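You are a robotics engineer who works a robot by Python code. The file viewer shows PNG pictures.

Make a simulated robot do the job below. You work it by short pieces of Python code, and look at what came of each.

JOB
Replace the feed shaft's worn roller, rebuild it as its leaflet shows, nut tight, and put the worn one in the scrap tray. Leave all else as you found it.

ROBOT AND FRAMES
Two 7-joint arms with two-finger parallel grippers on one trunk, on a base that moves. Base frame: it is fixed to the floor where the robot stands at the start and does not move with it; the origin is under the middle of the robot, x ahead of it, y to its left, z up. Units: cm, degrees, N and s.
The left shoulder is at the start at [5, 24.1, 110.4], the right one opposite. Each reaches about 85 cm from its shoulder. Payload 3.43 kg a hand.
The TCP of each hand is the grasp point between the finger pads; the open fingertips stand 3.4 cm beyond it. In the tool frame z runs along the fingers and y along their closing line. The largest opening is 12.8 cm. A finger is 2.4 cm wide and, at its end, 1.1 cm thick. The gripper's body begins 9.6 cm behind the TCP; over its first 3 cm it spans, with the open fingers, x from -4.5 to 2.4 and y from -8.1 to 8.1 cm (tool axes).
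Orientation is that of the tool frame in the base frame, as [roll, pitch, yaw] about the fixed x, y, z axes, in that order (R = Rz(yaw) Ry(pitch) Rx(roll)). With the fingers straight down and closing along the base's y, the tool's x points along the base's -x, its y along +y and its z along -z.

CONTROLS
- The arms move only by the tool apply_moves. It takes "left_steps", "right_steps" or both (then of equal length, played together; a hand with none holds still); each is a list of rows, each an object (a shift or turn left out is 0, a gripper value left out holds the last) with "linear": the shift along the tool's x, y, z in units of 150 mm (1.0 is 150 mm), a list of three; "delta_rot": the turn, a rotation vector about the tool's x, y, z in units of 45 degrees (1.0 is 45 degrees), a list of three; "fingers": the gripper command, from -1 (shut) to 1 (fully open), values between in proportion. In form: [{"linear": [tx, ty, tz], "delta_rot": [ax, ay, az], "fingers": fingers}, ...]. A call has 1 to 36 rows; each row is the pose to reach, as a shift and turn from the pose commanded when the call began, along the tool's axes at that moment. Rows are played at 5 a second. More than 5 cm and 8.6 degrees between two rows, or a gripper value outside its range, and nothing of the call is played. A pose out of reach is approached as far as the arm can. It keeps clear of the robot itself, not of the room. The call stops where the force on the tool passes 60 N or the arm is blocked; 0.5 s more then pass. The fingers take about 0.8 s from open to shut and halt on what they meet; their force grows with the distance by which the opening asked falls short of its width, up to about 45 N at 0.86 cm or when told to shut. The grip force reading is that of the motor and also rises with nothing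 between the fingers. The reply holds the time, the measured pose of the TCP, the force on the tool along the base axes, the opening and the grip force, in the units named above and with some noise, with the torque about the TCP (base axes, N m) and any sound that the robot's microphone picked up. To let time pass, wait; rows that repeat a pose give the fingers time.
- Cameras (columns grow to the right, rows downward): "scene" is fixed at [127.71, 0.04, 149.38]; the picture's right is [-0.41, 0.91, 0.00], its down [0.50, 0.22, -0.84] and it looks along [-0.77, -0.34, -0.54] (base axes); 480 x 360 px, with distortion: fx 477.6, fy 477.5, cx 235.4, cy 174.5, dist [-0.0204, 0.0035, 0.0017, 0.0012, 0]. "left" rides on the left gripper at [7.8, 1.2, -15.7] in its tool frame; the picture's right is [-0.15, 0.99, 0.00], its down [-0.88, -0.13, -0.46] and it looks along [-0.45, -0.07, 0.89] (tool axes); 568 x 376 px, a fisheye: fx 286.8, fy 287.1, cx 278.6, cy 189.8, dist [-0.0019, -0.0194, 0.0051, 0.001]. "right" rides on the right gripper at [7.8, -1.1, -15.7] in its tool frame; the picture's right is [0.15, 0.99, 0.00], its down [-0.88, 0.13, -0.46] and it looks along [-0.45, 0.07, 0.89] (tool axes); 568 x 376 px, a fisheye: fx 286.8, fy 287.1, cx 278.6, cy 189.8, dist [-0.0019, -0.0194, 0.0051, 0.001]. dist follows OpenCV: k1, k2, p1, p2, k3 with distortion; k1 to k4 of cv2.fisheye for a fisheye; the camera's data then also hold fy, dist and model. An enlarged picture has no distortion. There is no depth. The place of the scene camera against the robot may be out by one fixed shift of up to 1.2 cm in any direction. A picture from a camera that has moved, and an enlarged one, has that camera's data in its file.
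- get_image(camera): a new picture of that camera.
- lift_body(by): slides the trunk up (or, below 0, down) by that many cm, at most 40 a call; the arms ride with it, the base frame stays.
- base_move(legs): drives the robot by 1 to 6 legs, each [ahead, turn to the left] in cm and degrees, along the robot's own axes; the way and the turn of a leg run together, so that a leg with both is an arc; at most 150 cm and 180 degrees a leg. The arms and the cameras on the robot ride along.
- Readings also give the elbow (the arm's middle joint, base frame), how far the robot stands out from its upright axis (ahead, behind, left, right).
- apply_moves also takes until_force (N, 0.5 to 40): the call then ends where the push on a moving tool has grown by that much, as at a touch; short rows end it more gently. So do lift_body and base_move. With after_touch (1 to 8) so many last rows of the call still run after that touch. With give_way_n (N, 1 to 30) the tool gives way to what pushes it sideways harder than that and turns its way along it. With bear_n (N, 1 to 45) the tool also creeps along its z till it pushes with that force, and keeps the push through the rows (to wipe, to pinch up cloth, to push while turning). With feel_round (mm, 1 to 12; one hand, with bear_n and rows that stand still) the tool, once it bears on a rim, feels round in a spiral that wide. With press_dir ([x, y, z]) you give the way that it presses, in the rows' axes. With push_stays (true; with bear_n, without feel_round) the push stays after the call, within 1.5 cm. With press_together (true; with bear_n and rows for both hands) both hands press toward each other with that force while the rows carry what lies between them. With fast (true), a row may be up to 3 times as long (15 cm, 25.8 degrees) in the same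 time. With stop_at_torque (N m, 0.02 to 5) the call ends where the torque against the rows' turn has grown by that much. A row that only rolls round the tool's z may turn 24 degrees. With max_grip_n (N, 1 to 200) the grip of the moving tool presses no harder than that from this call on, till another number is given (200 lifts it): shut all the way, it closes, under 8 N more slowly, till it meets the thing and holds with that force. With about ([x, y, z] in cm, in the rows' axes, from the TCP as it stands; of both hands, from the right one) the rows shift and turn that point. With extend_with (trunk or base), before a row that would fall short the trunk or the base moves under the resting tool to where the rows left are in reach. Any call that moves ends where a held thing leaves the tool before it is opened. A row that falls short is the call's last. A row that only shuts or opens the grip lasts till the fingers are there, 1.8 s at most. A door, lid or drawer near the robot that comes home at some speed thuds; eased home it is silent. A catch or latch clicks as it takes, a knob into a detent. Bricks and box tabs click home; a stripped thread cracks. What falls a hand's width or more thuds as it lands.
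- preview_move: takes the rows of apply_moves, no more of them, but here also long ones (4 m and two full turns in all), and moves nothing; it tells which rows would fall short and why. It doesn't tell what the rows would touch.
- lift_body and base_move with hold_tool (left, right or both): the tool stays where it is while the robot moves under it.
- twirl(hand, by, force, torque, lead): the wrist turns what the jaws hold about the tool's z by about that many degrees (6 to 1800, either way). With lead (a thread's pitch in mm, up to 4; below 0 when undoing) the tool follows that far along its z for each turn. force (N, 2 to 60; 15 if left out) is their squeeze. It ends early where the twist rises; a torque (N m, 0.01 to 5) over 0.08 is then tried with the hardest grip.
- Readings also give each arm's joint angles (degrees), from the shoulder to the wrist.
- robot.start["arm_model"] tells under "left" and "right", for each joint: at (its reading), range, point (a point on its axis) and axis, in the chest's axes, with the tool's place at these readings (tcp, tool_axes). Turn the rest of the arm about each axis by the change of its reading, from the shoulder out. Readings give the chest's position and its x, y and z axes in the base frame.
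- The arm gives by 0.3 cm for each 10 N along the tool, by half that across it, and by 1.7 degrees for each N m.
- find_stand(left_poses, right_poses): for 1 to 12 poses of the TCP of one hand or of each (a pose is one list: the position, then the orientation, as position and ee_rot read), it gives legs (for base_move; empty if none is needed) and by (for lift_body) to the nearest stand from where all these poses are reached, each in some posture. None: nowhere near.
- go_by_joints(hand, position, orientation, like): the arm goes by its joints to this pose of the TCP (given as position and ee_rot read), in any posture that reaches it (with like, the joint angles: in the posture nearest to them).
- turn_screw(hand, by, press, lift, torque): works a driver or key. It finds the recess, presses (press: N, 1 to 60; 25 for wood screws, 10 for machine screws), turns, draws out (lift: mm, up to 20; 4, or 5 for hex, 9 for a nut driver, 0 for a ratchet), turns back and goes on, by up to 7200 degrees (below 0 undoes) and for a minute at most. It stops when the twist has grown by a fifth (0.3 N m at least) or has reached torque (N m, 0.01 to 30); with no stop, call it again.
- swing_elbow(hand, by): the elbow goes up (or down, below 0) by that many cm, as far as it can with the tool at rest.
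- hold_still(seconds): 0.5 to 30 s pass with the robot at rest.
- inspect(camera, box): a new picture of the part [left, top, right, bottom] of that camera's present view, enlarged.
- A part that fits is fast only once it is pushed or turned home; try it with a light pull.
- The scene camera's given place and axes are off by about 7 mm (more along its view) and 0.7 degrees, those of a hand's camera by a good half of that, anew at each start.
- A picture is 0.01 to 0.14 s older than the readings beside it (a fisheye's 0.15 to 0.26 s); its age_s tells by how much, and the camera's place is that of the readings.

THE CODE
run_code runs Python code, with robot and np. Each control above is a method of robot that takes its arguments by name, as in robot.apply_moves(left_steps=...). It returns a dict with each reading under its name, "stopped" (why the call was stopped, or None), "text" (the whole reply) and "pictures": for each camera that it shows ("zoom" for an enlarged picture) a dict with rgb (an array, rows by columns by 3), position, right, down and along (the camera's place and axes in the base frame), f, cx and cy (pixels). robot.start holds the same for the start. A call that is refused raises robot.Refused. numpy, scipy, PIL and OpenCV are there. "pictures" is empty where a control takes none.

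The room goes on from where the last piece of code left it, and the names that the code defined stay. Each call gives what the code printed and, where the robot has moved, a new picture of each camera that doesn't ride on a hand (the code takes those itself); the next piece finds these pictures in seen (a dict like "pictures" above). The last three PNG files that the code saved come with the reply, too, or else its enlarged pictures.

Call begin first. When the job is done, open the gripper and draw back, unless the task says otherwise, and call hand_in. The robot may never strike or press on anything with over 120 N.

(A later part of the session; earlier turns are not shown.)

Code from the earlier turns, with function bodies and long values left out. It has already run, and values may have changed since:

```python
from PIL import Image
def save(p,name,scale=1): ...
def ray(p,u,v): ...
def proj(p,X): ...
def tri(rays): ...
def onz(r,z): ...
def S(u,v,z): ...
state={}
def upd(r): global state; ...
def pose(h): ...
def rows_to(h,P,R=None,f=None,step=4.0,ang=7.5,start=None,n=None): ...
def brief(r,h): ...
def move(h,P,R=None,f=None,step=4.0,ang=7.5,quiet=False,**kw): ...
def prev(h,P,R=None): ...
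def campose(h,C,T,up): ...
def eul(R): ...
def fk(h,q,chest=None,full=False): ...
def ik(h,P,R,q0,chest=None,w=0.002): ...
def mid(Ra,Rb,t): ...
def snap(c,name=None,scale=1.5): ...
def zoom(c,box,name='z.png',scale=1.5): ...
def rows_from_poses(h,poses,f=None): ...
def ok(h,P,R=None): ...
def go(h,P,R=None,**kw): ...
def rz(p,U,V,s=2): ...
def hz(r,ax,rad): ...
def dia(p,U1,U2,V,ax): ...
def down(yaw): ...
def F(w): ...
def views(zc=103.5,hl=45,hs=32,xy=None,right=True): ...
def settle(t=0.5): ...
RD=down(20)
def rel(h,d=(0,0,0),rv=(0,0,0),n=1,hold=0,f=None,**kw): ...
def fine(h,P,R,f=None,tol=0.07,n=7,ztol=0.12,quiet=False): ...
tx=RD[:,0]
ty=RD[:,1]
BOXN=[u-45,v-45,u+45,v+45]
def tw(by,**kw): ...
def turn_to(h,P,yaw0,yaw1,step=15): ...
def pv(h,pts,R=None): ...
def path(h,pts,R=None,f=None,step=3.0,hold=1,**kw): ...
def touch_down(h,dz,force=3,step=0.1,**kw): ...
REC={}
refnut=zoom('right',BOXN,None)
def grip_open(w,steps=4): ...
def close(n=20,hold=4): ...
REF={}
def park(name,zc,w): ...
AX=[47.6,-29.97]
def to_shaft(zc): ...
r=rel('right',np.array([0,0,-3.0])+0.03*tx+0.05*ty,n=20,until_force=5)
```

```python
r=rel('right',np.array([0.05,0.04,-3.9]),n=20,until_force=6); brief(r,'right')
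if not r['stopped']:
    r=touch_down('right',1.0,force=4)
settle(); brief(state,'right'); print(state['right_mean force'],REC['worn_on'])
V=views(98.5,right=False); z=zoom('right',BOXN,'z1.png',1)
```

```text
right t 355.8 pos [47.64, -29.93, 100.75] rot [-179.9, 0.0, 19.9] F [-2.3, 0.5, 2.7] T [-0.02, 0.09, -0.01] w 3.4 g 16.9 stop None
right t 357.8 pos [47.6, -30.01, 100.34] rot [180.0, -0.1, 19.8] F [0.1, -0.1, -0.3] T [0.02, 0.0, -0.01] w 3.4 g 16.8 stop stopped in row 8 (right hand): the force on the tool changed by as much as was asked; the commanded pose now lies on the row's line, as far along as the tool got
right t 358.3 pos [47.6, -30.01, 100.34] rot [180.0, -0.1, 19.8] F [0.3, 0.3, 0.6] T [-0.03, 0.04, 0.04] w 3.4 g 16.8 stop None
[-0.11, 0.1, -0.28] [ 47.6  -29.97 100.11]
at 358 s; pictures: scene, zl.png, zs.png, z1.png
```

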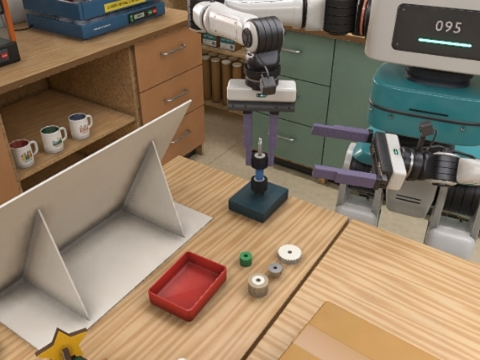

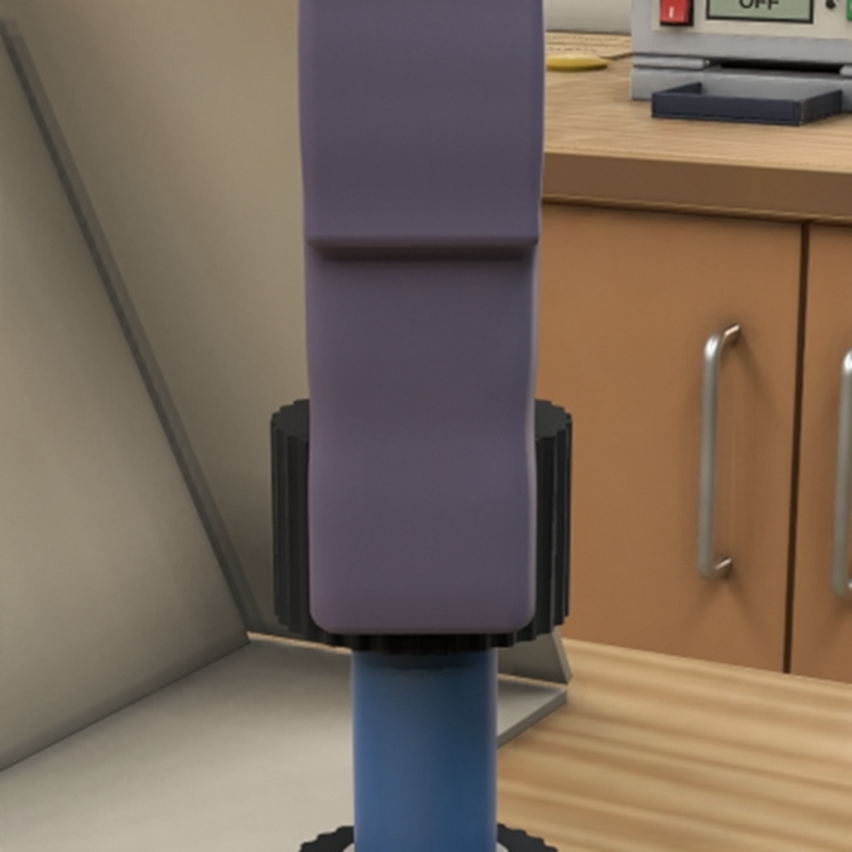

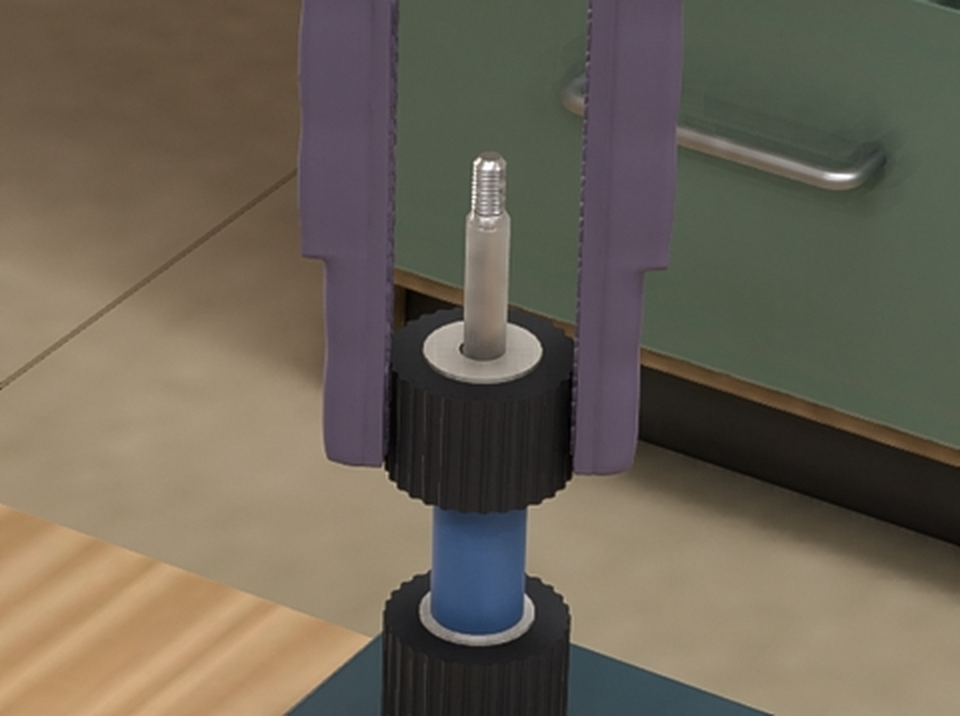

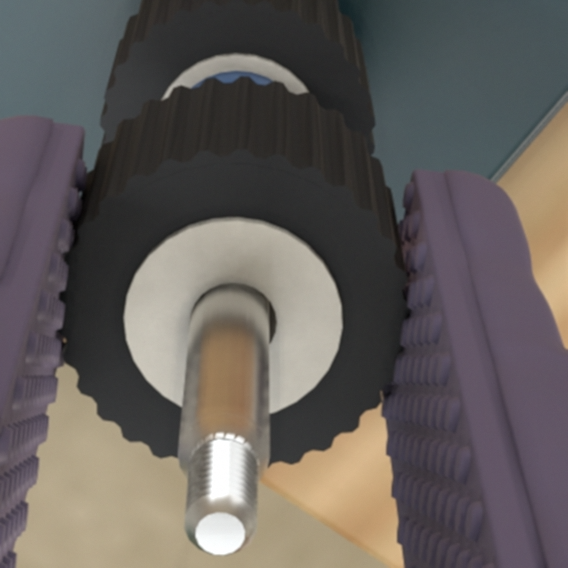

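```python
grip_open(5.0)
path('right',[[*AX,104]],RD,step=0.8)
def to_part(name,w):
    s=REC[name]
    path('right',[[*AX,108.5],[59,-25,108.5],[s[0],s[1],102],[s[0],s[1],94]],RD,f=F(w))
    fine('right',[s[0],s[1],s[2]+2.6],RD)
    path('right',[[s[0],s[1],s[2]+0.25]],RD,step=0.4,until_force=4)
    assert not state['stopped']
    fine('right',[s[0],s[1],s[2]+0.05],RD,n=4)
    z=zoom('right',BOXN,None)
    ref=REF[name] if name in REF else refnut
    Image.fromarray(np.hstack([ref['rgb'],z['rgb']]).astype(np.uint8)).save('z1.png')
to_part('green',3.8)
p=snap('left',False); u,v=proj(p,[*AX,97]); z=zoom('left',[u-65,v-65,u+65,v+65],'z2.png',1.5)
```

```text
right t 360.6 pos [47.6, -30.01, 100.34] rot [180.0, -0.2, 19.8] F [-0.5, 0.2, -0.3] T [-0.02, 0.02, -0.02] w 5.03 g 0.1 stop None
right t 362.1 pos [47.58, -29.89, 103.85] rot [180.0, -0.1, 19.8] F [-0.7, -0.4, 0.0] T [0.01, -0.01, -0.03] w 5.03 g 0.1 stop None
   q [92.2, 67.1, -80.4, 118.2, -83.7, 99.7, 31.8] elbow [27.82, -52.07, 122.02]
right t 365.3 pos [66.06, -25.39, 93.86] rot [-179.8, 0.2, 20.3] F [-0.1, -1.1, 0.0] T [0.02, -0.01, 0.0] w 3.85 g 0.0 stop None
   q [84.3, 35.5, -86.4, 69.5, -94.3, 88.8, 13.5] elbow [40.0, -40.42, 118.32]
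right t 368.4 pos [65.9, -25.32, 92.45] rot [-180.0, 0.1, 19.8] F [0.2, -0.4, 0.2] T [0.0, 0.02, 0.04] w 3.85 g 0.1 stop None
right t 370.2 pos [65.96, -25.47, 89.88] rot [-180.0, 0.2, 19.8] F [0.2, 0.0, 0.5] T [0.0, 0.0, 0.01] w 3.85 g 0.1 stop None
   q [80.6, 35.2, -87.4, 68.6, -96.0, 84.7, 13.6] elbow [40.07, -40.16, 116.64]
right t 373.0 pos [66.02, -25.38, 89.87] rot [179.9, -0.2, 20.2] F [-0.2, 0.3, -0.1] T [0.03, 0.0, 0.0] w 3.85 g 0.0 stop None
at 373 s; pictures: scene, z1.png, z2.png
```

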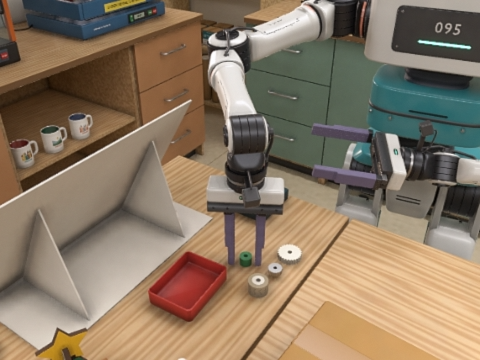

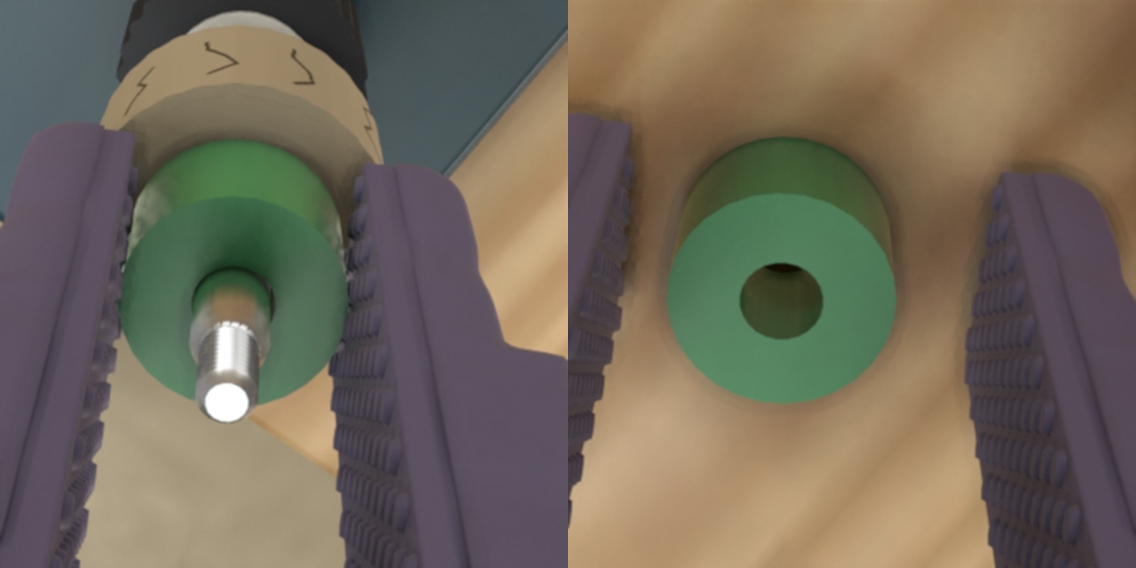

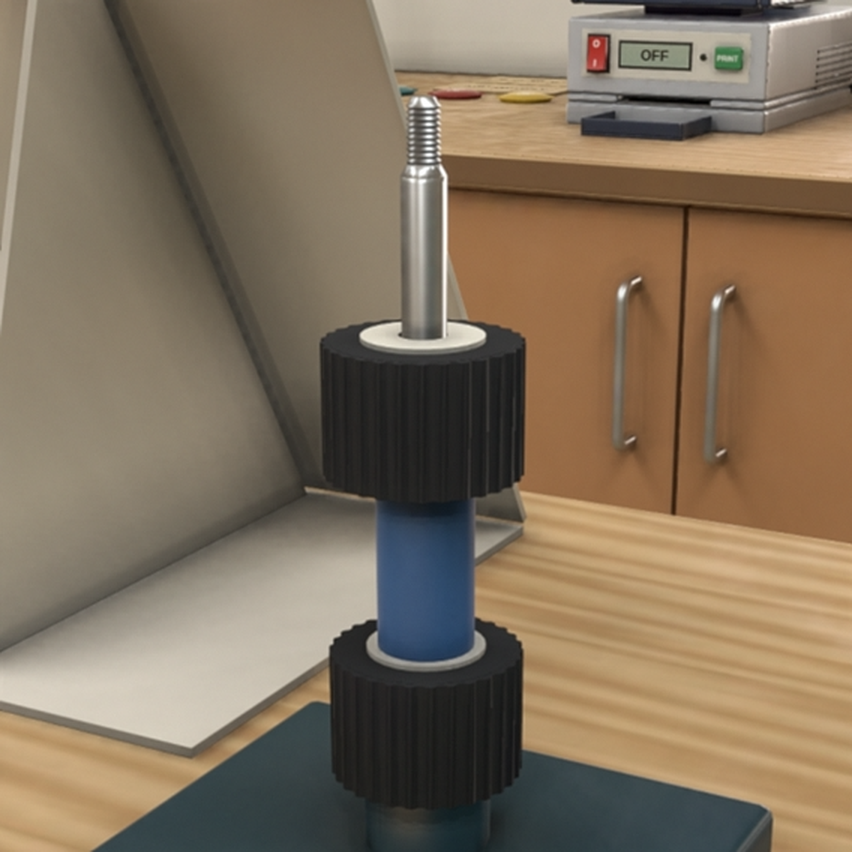

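```python
rel('right',-0.17*ty,hold=2)
close(20); assert 2.0<state['right_width']<2.6
z=zoom('right',BOXN,None)
to_shaft(107.35)
V=views(103,right=False)
z=zoom('right',BOXN,'z1.png',1)
```

```text
right t 376.7 pos [65.91, -25.32, 89.96] rot [179.9, -0.2, 20.2] F [-0.7, 0.2, 0.1] T [-0.03, 0.0, -0.02] w 2.33 g 16.7 stop None
  mean [0.34, 0.15, -0.09]
right t 378.1 pos [65.84, -25.17, 92.82] rot [179.8, -0.2, 20.2] F [0.6, -0.6, -0.5] T [0.0, 0.02, -0.02] w 2.33 g 17.2 stop None
   q [83.1, 35.9, -86.4, 70.8, -95.3, 87.6, 14.6] elbow [40.23, -40.83, 117.96]
right t 381.2 pos [47.82, -30.09, 108.76] rot [-179.6, 0.2, 19.7] F [0.1, -0.7, -0.2] T [-0.03, 0.01, 0.03] w 2.33 g 17.3 stop None
   q [96.8, 65.0, -76.4, 114.5, -78.4, 106.7, 31.9] elbow [28.56, -51.4, 123.32]
right t 384.6 pos [47.55, -30.01, 107.42] rot [180.0, -0.1, 20.0] F [0.4, 0.0, 0.8] T [0.03, -0.05, 0.02] w 2.33 g 16.8 stop None
at 385 s; pictures: scene, zl.png, zs.png, z1.png
```

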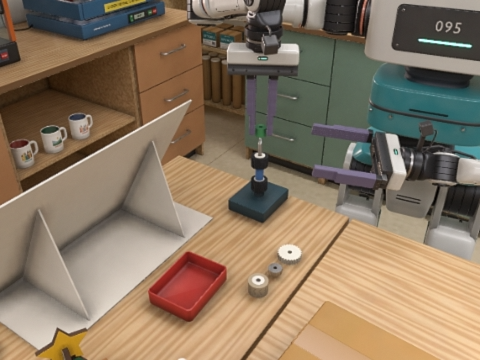

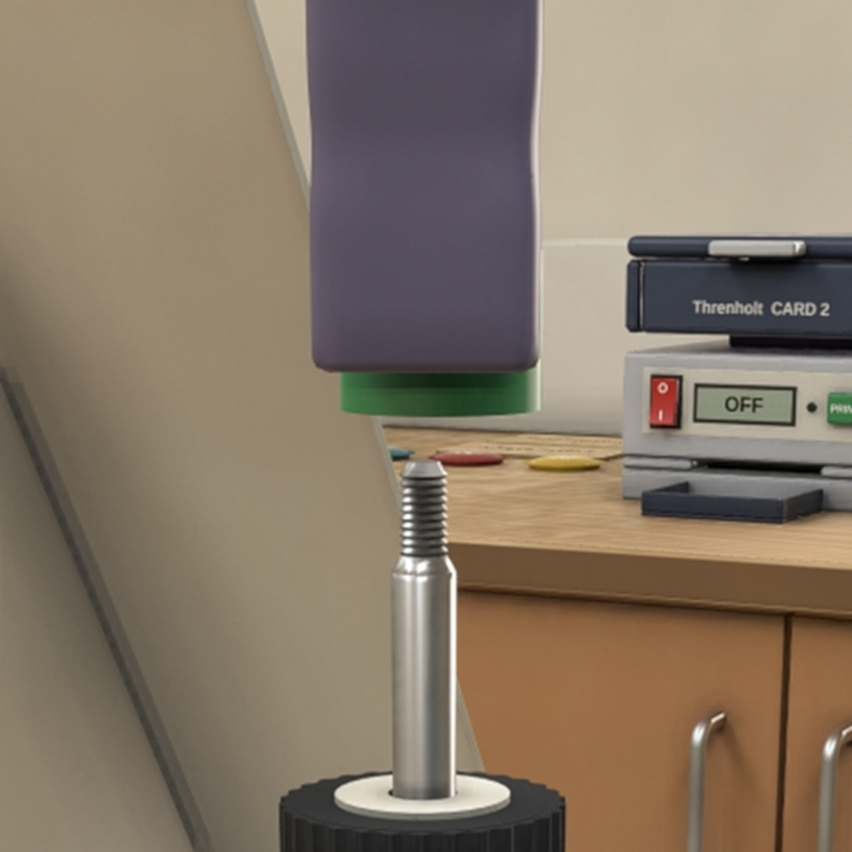

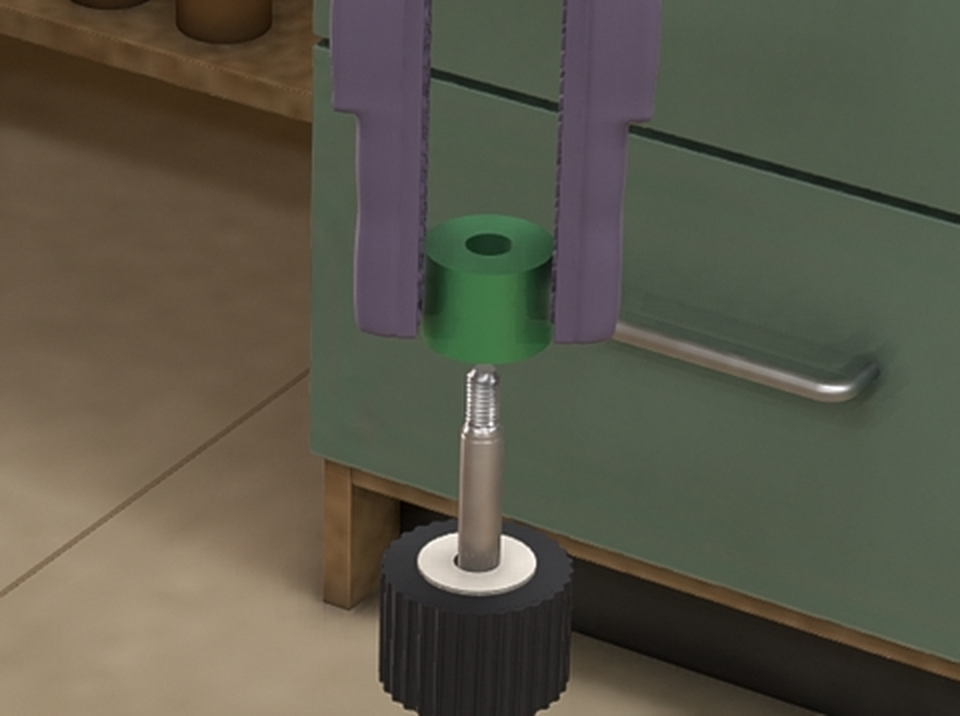

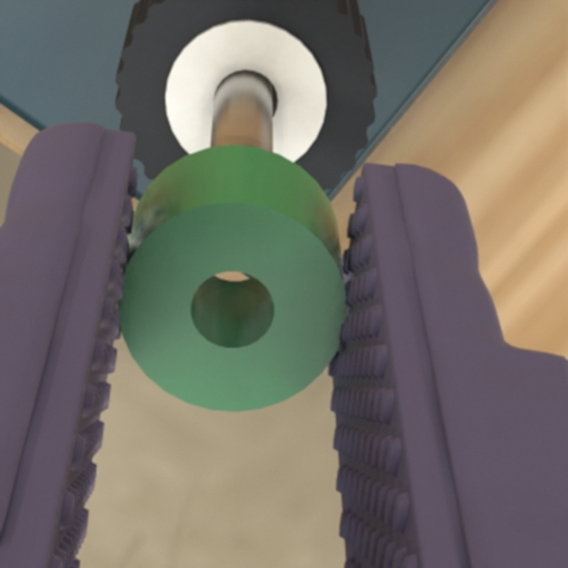

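```python
rel('right',0.18*tx+0.03*ty+np.array([0,0,-0.15]),hold=3); brief(state,'right')
V=views(103,right=False)
```

```text
right t 385.5 pos [47.61, -29.87, 107.17] rot [180.0, -0.1, 20.0] F [0.3, 0.4, 0.2] T [-0.03, 0.01, 0.02] w 2.33 g 16.7 stop None
at 386 s; pictures: scene, zl.png, zs.png
```

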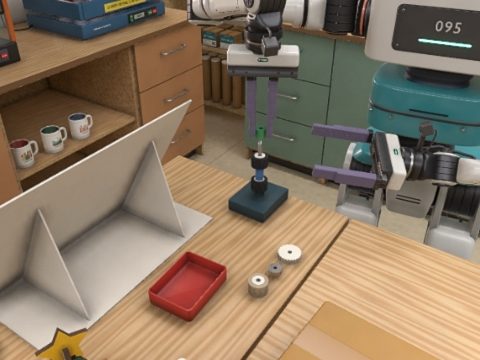

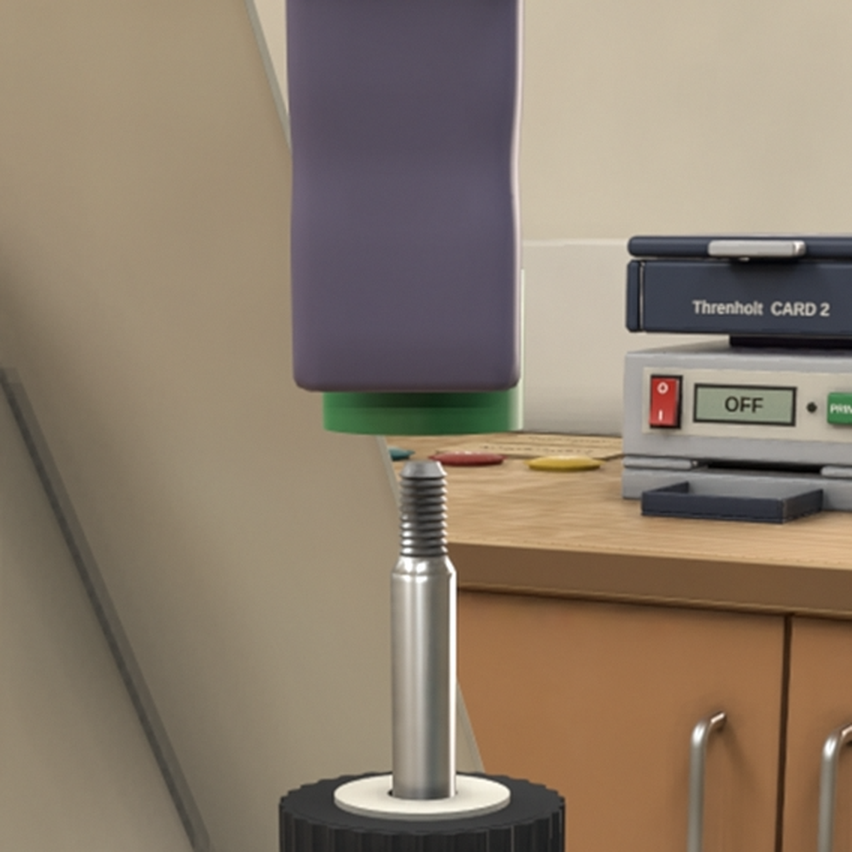

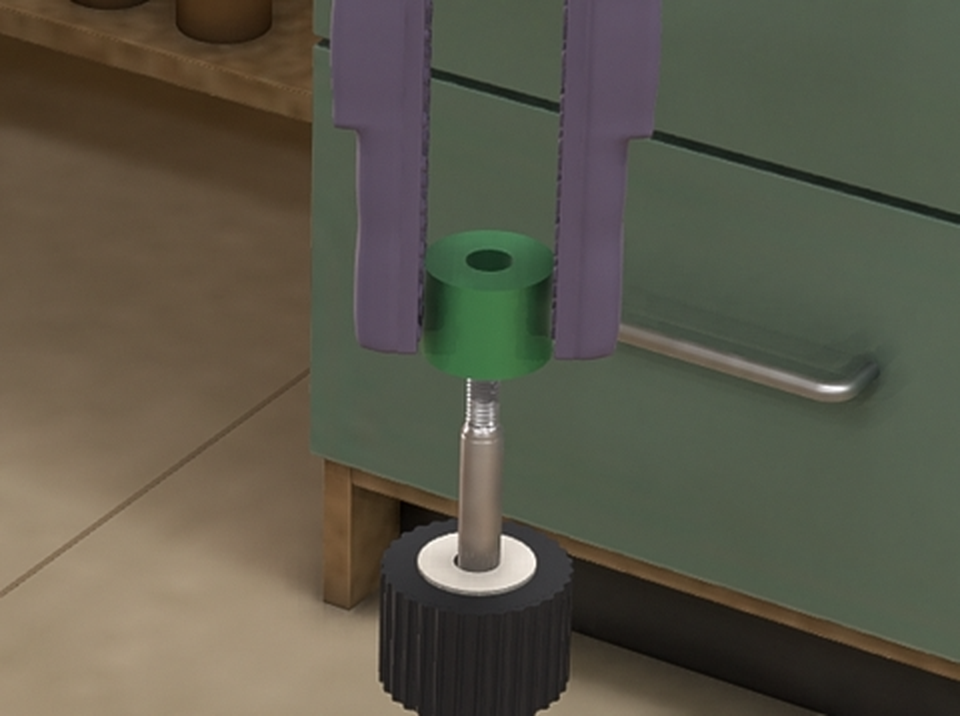

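```python
r=rel('right',np.array([0,0,-4.0])+0.03*ty,n=27,until_force=6); brief(r,'right')
if not r['stopped']:
    r=touch_down('right',1.0,force=4)
settle(); brief(state,'right'); print(state['right_mean force'],REC['green_on'])
V=views(101,right=False); z=zoom('right',BOXN,'z1.png',1)
```

```text
right t 391.1 pos [47.79, -29.86, 103.16] rot [180.0, -0.2, 20.0] F [-0.9, 0.2, -0.5] T [-0.01, 0.02, -0.02] w 2.33 g 16.6 stop None
right t 393.1 pos [47.68, -29.97, 102.7] rot [179.9, -0.2, 20.0] F [0.6, -0.2, 0.9] T [-0.01, 0.0, -0.01] w 2.33 g 16.9 stop stopped in row 7 (right hand): the force on the tool changed by as much as was asked; the commanded pose now lies on the row's line, as far along as the tool got
right t 393.6 pos [47.67, -29.97, 102.7] rot [179.9, -0.1, 20.0] F [0.3, -0.6, 0.6] T [-0.02, -0.01, -0.01] w 2.33 g 16.7 stop None
[0.04, 0.0, 0.06] [ 47.68 -29.96 102.64]
at 394 s; pictures: scene, zl.png, zs.png, z1.png
```

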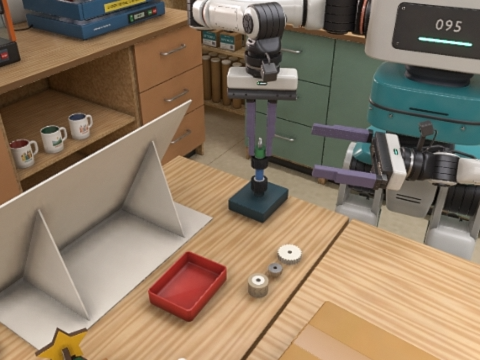

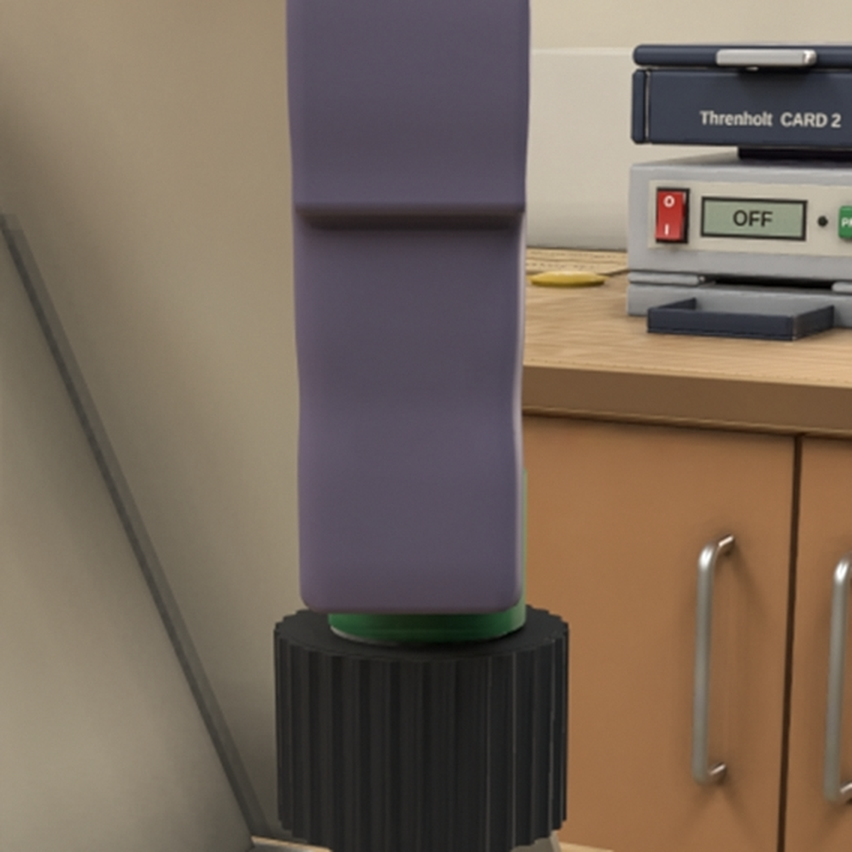

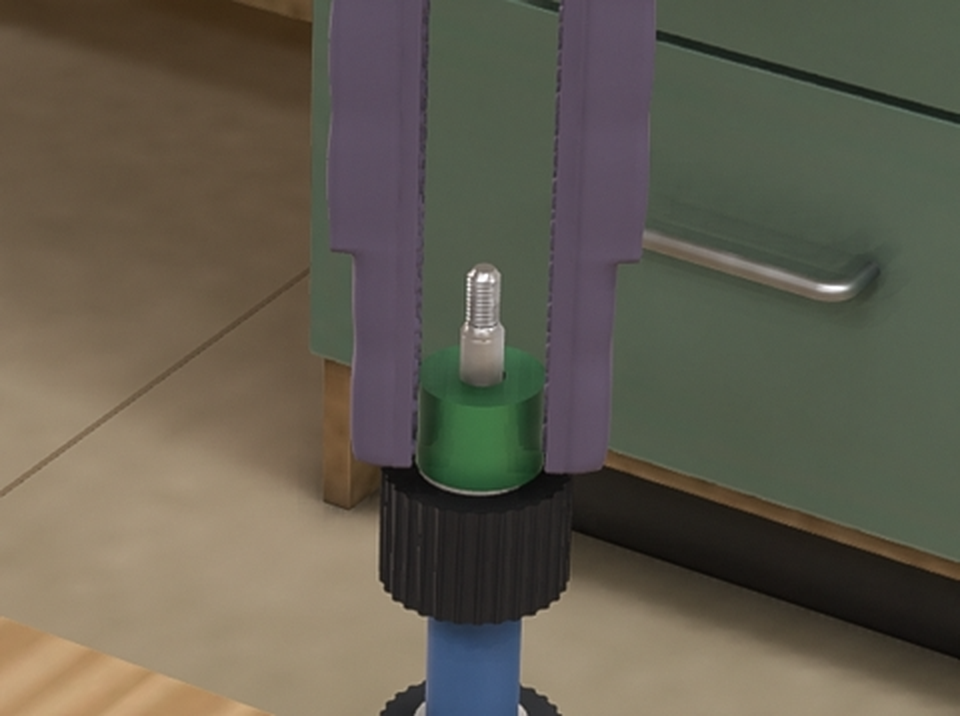

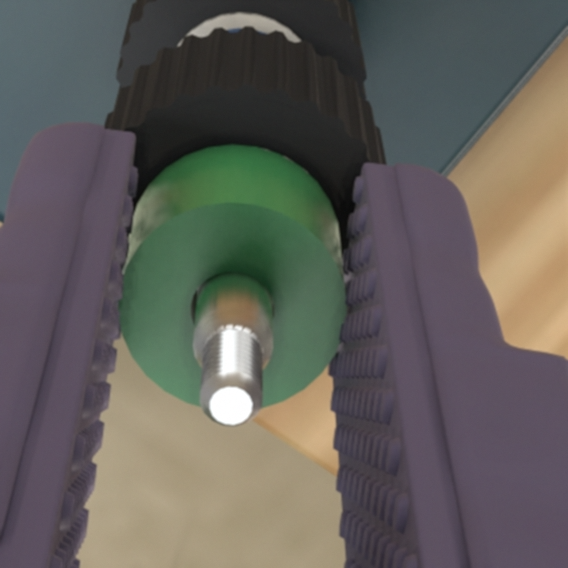

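```python
grip_open(3.8)
path('right',[[*AX,105.5]],RD,step=0.8)
to_part('gear',6.0)
```

```text
right t 395.7 pos [47.69, -30.0, 102.7] rot [179.9, -0.1, 20.0] F [1.2, -0.4, 0.4] T [0.02, 0.01, 0.0] w 3.82 g 0.0 stop None
right t 396.9 pos [47.86, -29.97, 105.57] rot [-179.7, 0.4, 20.0] F [0.3, -0.9, 0.6] T [0.0, 0.0, 0.0] w 3.82 g 0.1 stop None
   q [92.6, 66.1, -78.0, 116.7, -82.0, 102.4, 31.6] elbow [28.28, -51.69, 122.6]
right t 399.9 pos [60.66, -18.13, 93.92] rot [179.9, -0.2, 20.0] F [0.6, 0.7, -0.4] T [-0.04, -0.01, 0.0] w 6.0 g 0.0 stop None
   q [81.8, 34.7, -85.4, 86.0, -96.9, 89.4, 31.0] elbow [40.26, -39.91, 118.06]
right t 405.9 pos [61.05, -18.23, 92.2] rot [179.7, -0.4, 19.7] F [0.0, 0.8, 0.3] T [-0.03, 0.0, -0.01] w 6.0 g 0.0 stop None
right t 407.6 pos [60.94, -18.3, 89.77] rot [-179.9, 0.2, 20.3] F [0.8, -0.1, 0.2] T [0.0, 0.01, 0.0] w 6.0 g 0.0 stop None
   q [78.1, 34.0, -86.9, 83.7, -99.2, 85.5, 29.5] elbow [40.2, -39.97, 116.17]
right t 410.5 pos [60.83, -18.2, 89.79] rot [179.9, -0.2, 20.1] F [-0.2, 0.1, -0.3] T [0.01, 0.01, -0.03] w 6.0 g 0.1 stop None
at 411 s; pictures: scene, z1.png
```

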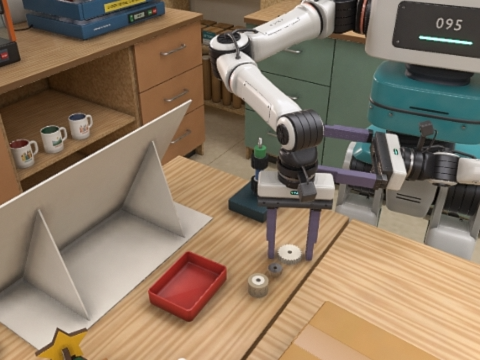

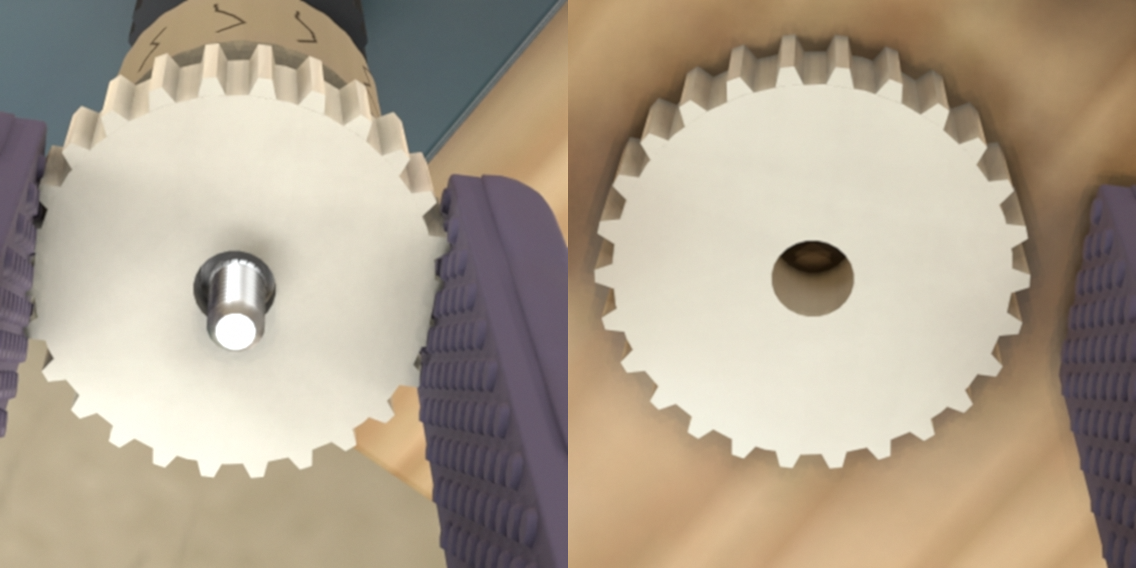

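```python
rel('right',0.08*ty+0.03*tx+np.array([0,0,-0.15]),hold=2); brief(state,'right')
close(20); assert 4.0<state['right_width']<4.8
to_shaft(107.0)
V=views(103,right=False)
z=zoom('right',BOXN,'z1.png',1)
```

```text
right t 411.2 pos [60.68, -18.24, 89.55] rot [179.9, -0.2, 20.1] F [0.3, -0.3, 0.0] T [0.0, -0.01, 0.01] w 6.0 g 0.1 stop None
right t 414.4 pos [60.73, -18.23, 89.58] rot [179.9, -0.2, 20.1] F [0.1, 0.1, -0.3] T [0.0, -0.01, 0.0] w 4.22 g 17.0 stop None
  mean [0.04, 0.01, -0.03]
right t 415.6 pos [60.66, -18.28, 92.58] rot [179.9, -0.2, 20.1] F [-0.2, 0.0, 0.1] T [0.03, -0.02, -0.01] w 4.22 g 16.5 stop None
   q [80.3, 34.9, -85.6, 85.7, -98.0, 88.0, 30.6] elbow [40.16, -40.17, 117.45]
right t 418.8 pos [47.77, -29.96, 108.69] rot [179.9, 0.3, 20.0] F [0.7, -0.1, 0.2] T [-0.06, 0.0, -0.03] w 4.22 g 16.7 stop None
   q [94.6, 64.8, -74.8, 115.3, -79.5, 106.9, 32.3] elbow [28.68, -51.38, 123.59]
right t 424.6 pos [47.65, -29.75, 107.01] rot [179.7, 0.0, 20.3] F [-0.4, 0.0, 0.0] T [0.02, -0.03, -0.01] w 4.22 g 16.7 stop None
at 425 s; pictures: scene, zl.png, zs.png, z1.png
```

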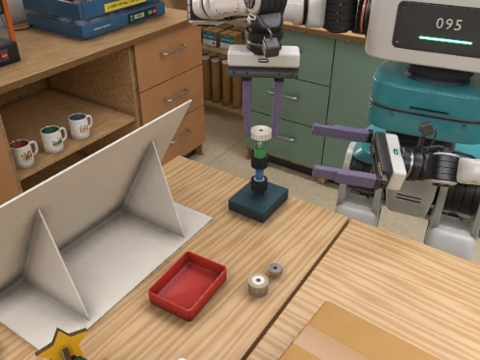

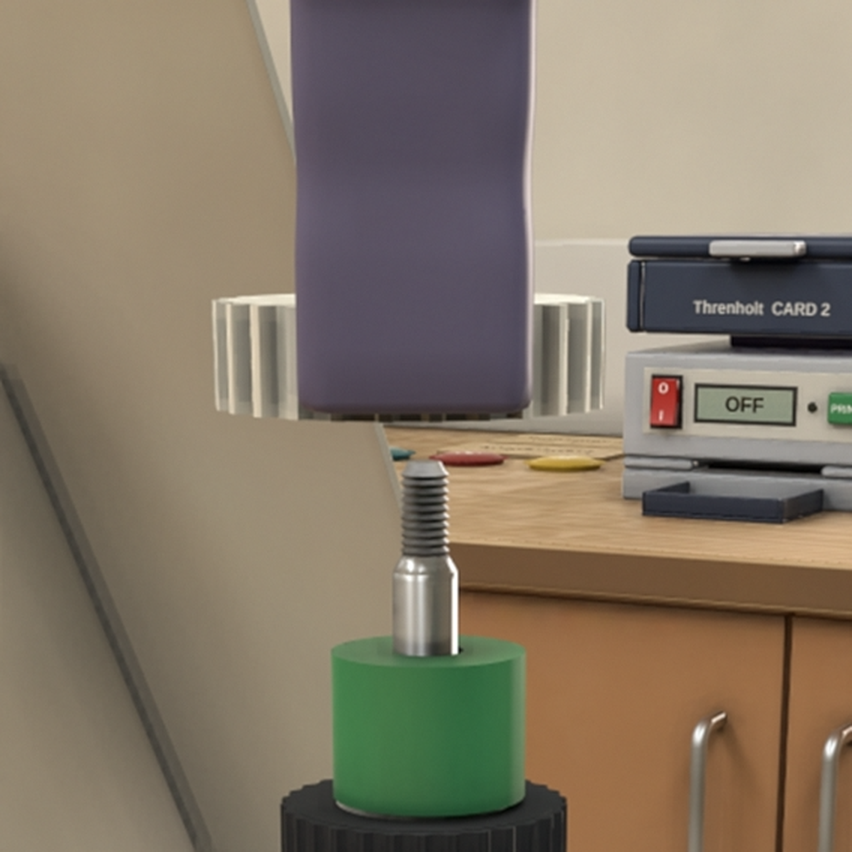

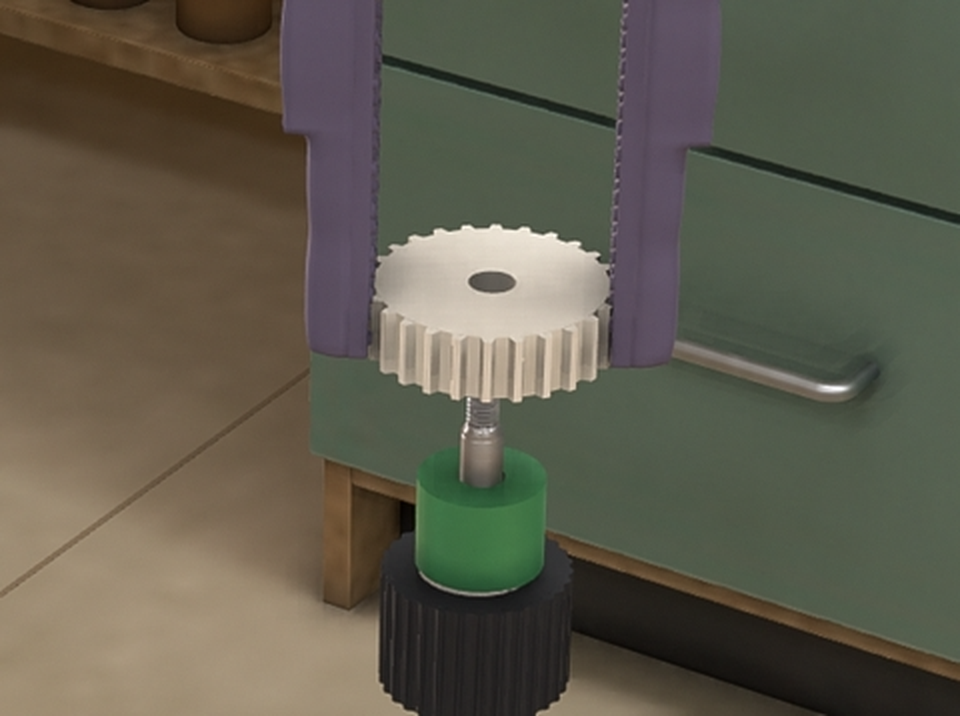

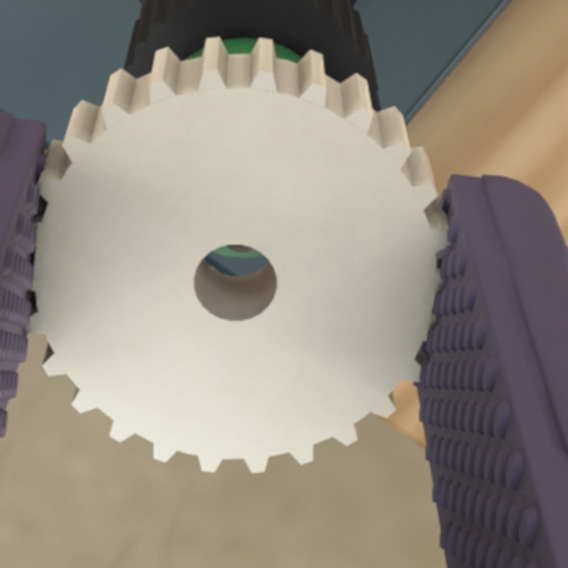

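```python
rel('right',-0.17*tx+0.1*ty+np.array([0,0,-0.1]),hold=3); brief(state,'right')
V=views(103,right=False)
```

```text
right t 425.5 pos [47.52, -29.84, 106.94] rot [179.8, -0.1, 20.2] F [0.8, -0.3, -0.4] T [0.01, 0.05, -0.01] w 4.22 g 16.8 stop None
at 426 s; pictures: scene, zl.png, zs.png
```

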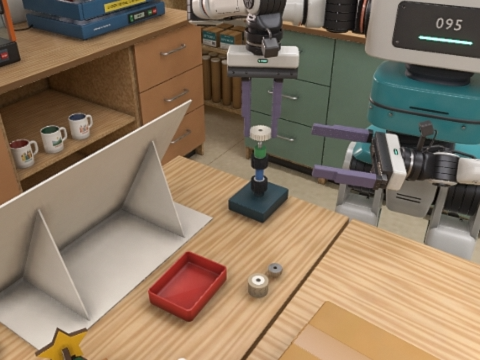

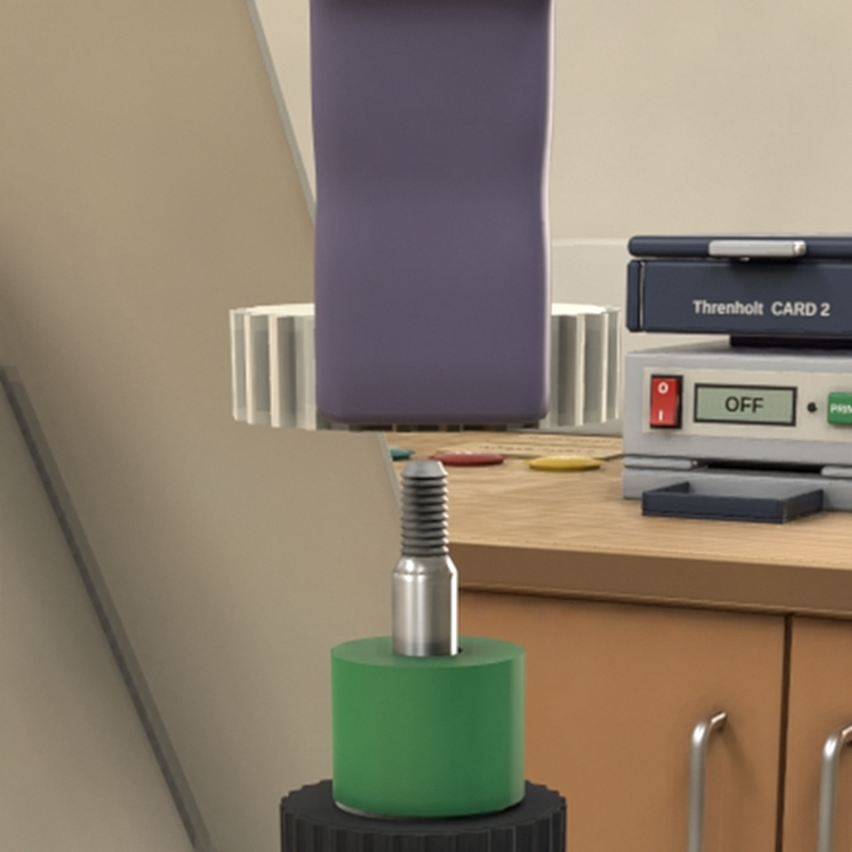

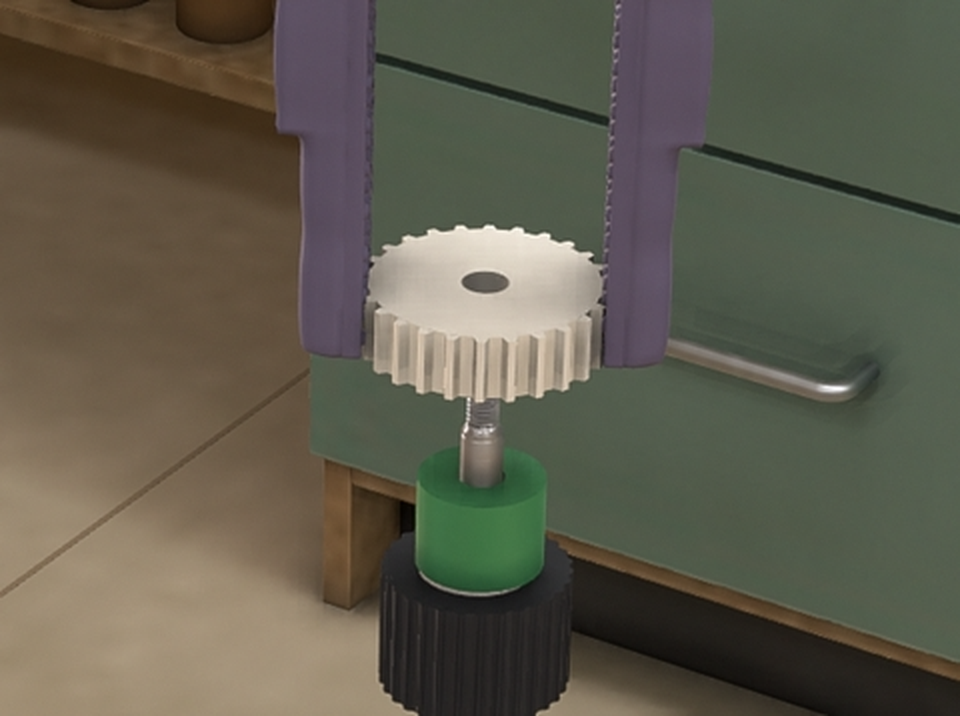

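```python
r=rel('right',np.array([0,0,-2.3]),n=18,until_force=6); brief(r,'right')
if not r['stopped']:
    r=touch_down('right',1.0,force=4)
settle(); brief(state,'right'); print(state['right_mean force'],REC['gear_on'])
V=views(101.5,right=False); z=zoom('right',BOXN,'z1.png',1)
```

```text
right t 429.5 pos [47.39, -30.03, 104.57] rot [-179.8, -0.1, 20.3] F [0.9, -0.2, -0.3] T [0.0, -0.03, -0.02] w 4.22 g 16.2 stop None
right t 431.8 pos [47.64, -30.09, 104.07] rot [-179.8, -0.1, 20.3] F [-0.3, -0.3, 0.4] T [0.01, 0.02, -0.03] w 4.22 g 16.8 stop stopped in row 9 (right hand): the force on the tool changed by as much as was asked; the commanded pose now lies on the row's line, as far along as the tool got
right t 432.3 pos [47.64, -30.09, 104.07] rot [-179.8, -0.1, 20.3] F [-0.7, 0.1, 0.4] T [-0.01, -0.04, 0.0] w 4.22 g 17.1 stop None
[-0.49, -0.15, 0.26] [ 47.63 -29.93 104.2 ]
at 432 s; pictures: scene, zl.png, zs.png, z1.png
```

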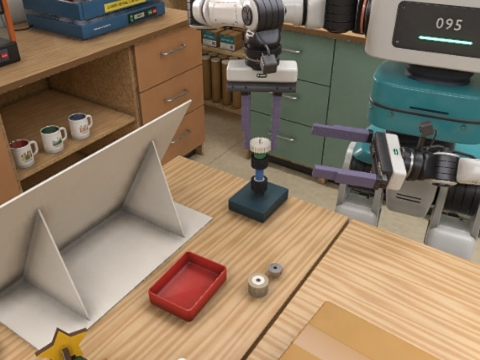

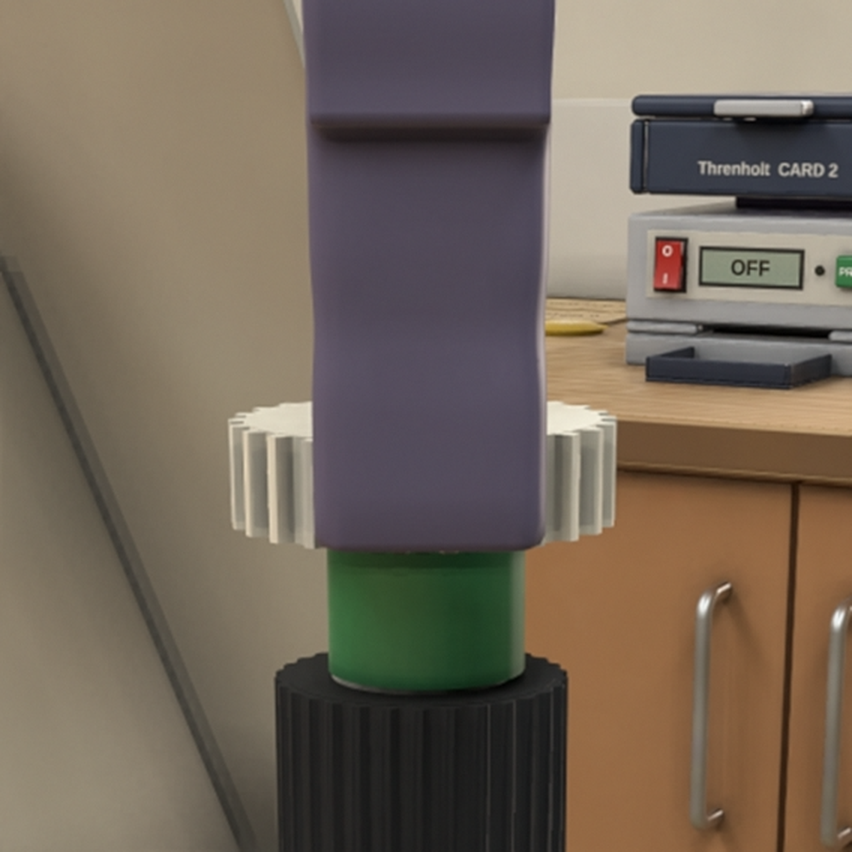

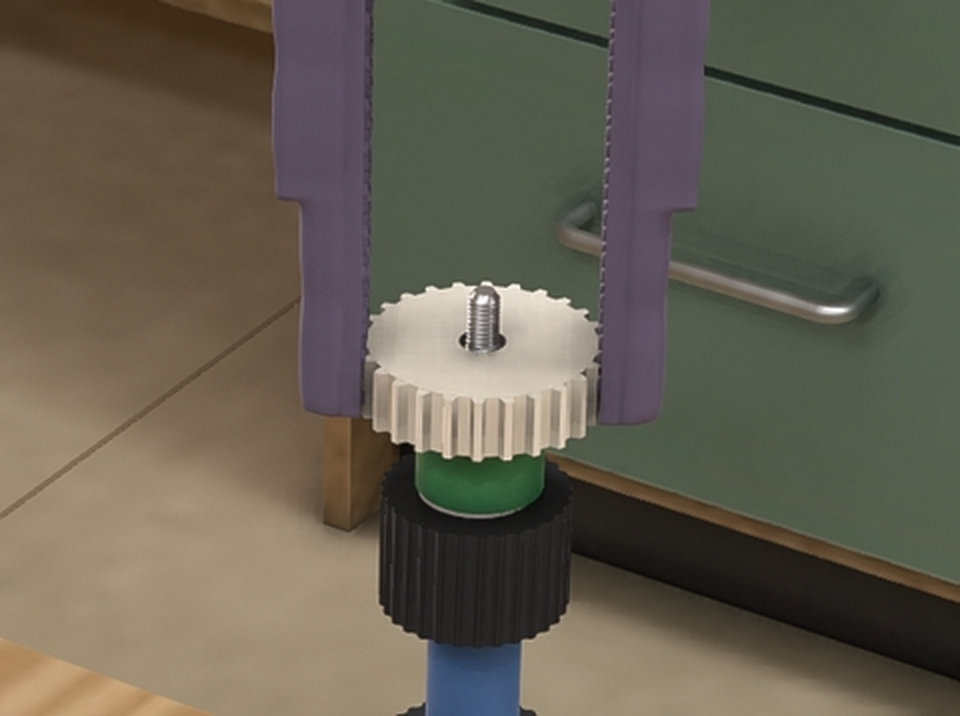

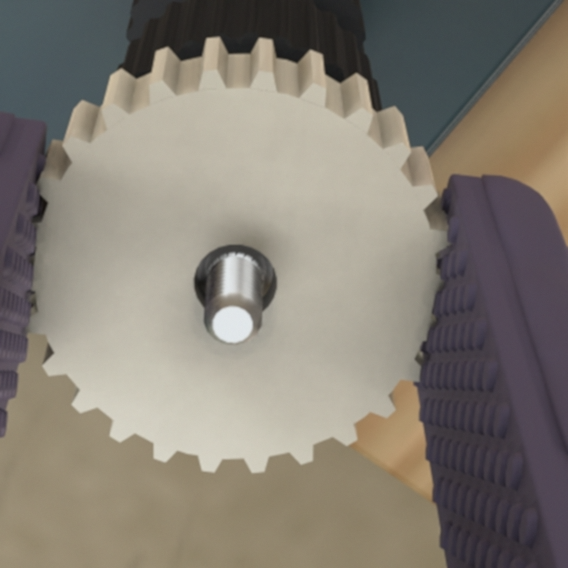

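```python
grip_open(5.8)
path('right',[[*AX,106.5]],RD,step=0.8)
REF['nut']=refnut
REC['nut']=np.array([66.17,-19.15,89.52])
to_part('nut',4.0)
```

```text
right t 434.7 pos [47.64, -30.08, 104.07] rot [-179.8, -0.1, 20.3] F [0.3, 0.3, -0.7] T [0.03, 0.02, 0.01] w 5.8 g 0.0 stop None
right t 435.9 pos [47.44, -29.81, 106.49] rot [179.7, -0.1, 19.7] F [-0.2, -0.4, -0.2] T [0.02, -0.01, 0.04] w 5.8 g 0.0 stop None
   q [91.2, 66.0, -74.9, 117.7, -82.2, 104.1, 32.9] elbow [28.32, -51.68, 122.28]
right t 439.3 pos [66.26, -19.31, 93.79] rot [-179.9, 0.4, 20.0] F [0.4, 1.2, -0.1] T [-0.01, 0.03, -0.03] w 4.02 g 0.1 stop None
   q [84.2, 27.9, -87.1, 67.5, -94.6, 88.6, 19.4] elbow [41.91, -36.96, 118.63]
right t 442.5 pos [66.17, -19.2, 92.15] rot [-179.9, -0.2, 20.1] F [0.3, 0.1, 0.6] T [0.01, 0.01, -0.04] w 4.02 g 0.1 stop None
right t 444.1 pos [66.09, -19.06, 89.66] rot [179.6, 0.3, 19.7] F [0.3, 0.5, -0.3] T [0.02, -0.02, -0.02] w 4.02 g 0.1 stop None
   q [80.5, 26.9, -88.6, 66.3, -96.9, 84.4, 20.0] elbow [41.9, -36.28, 116.76]
right t 446.9 pos [66.1, -19.2, 89.5] rot [-179.9, -0.2, 19.7] F [0.7, 0.0, 0.5] T [0.0, 0.0, 0.02] w 4.02 g 0.1 stop None
at 447 s; pictures: scene, z1.png
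```

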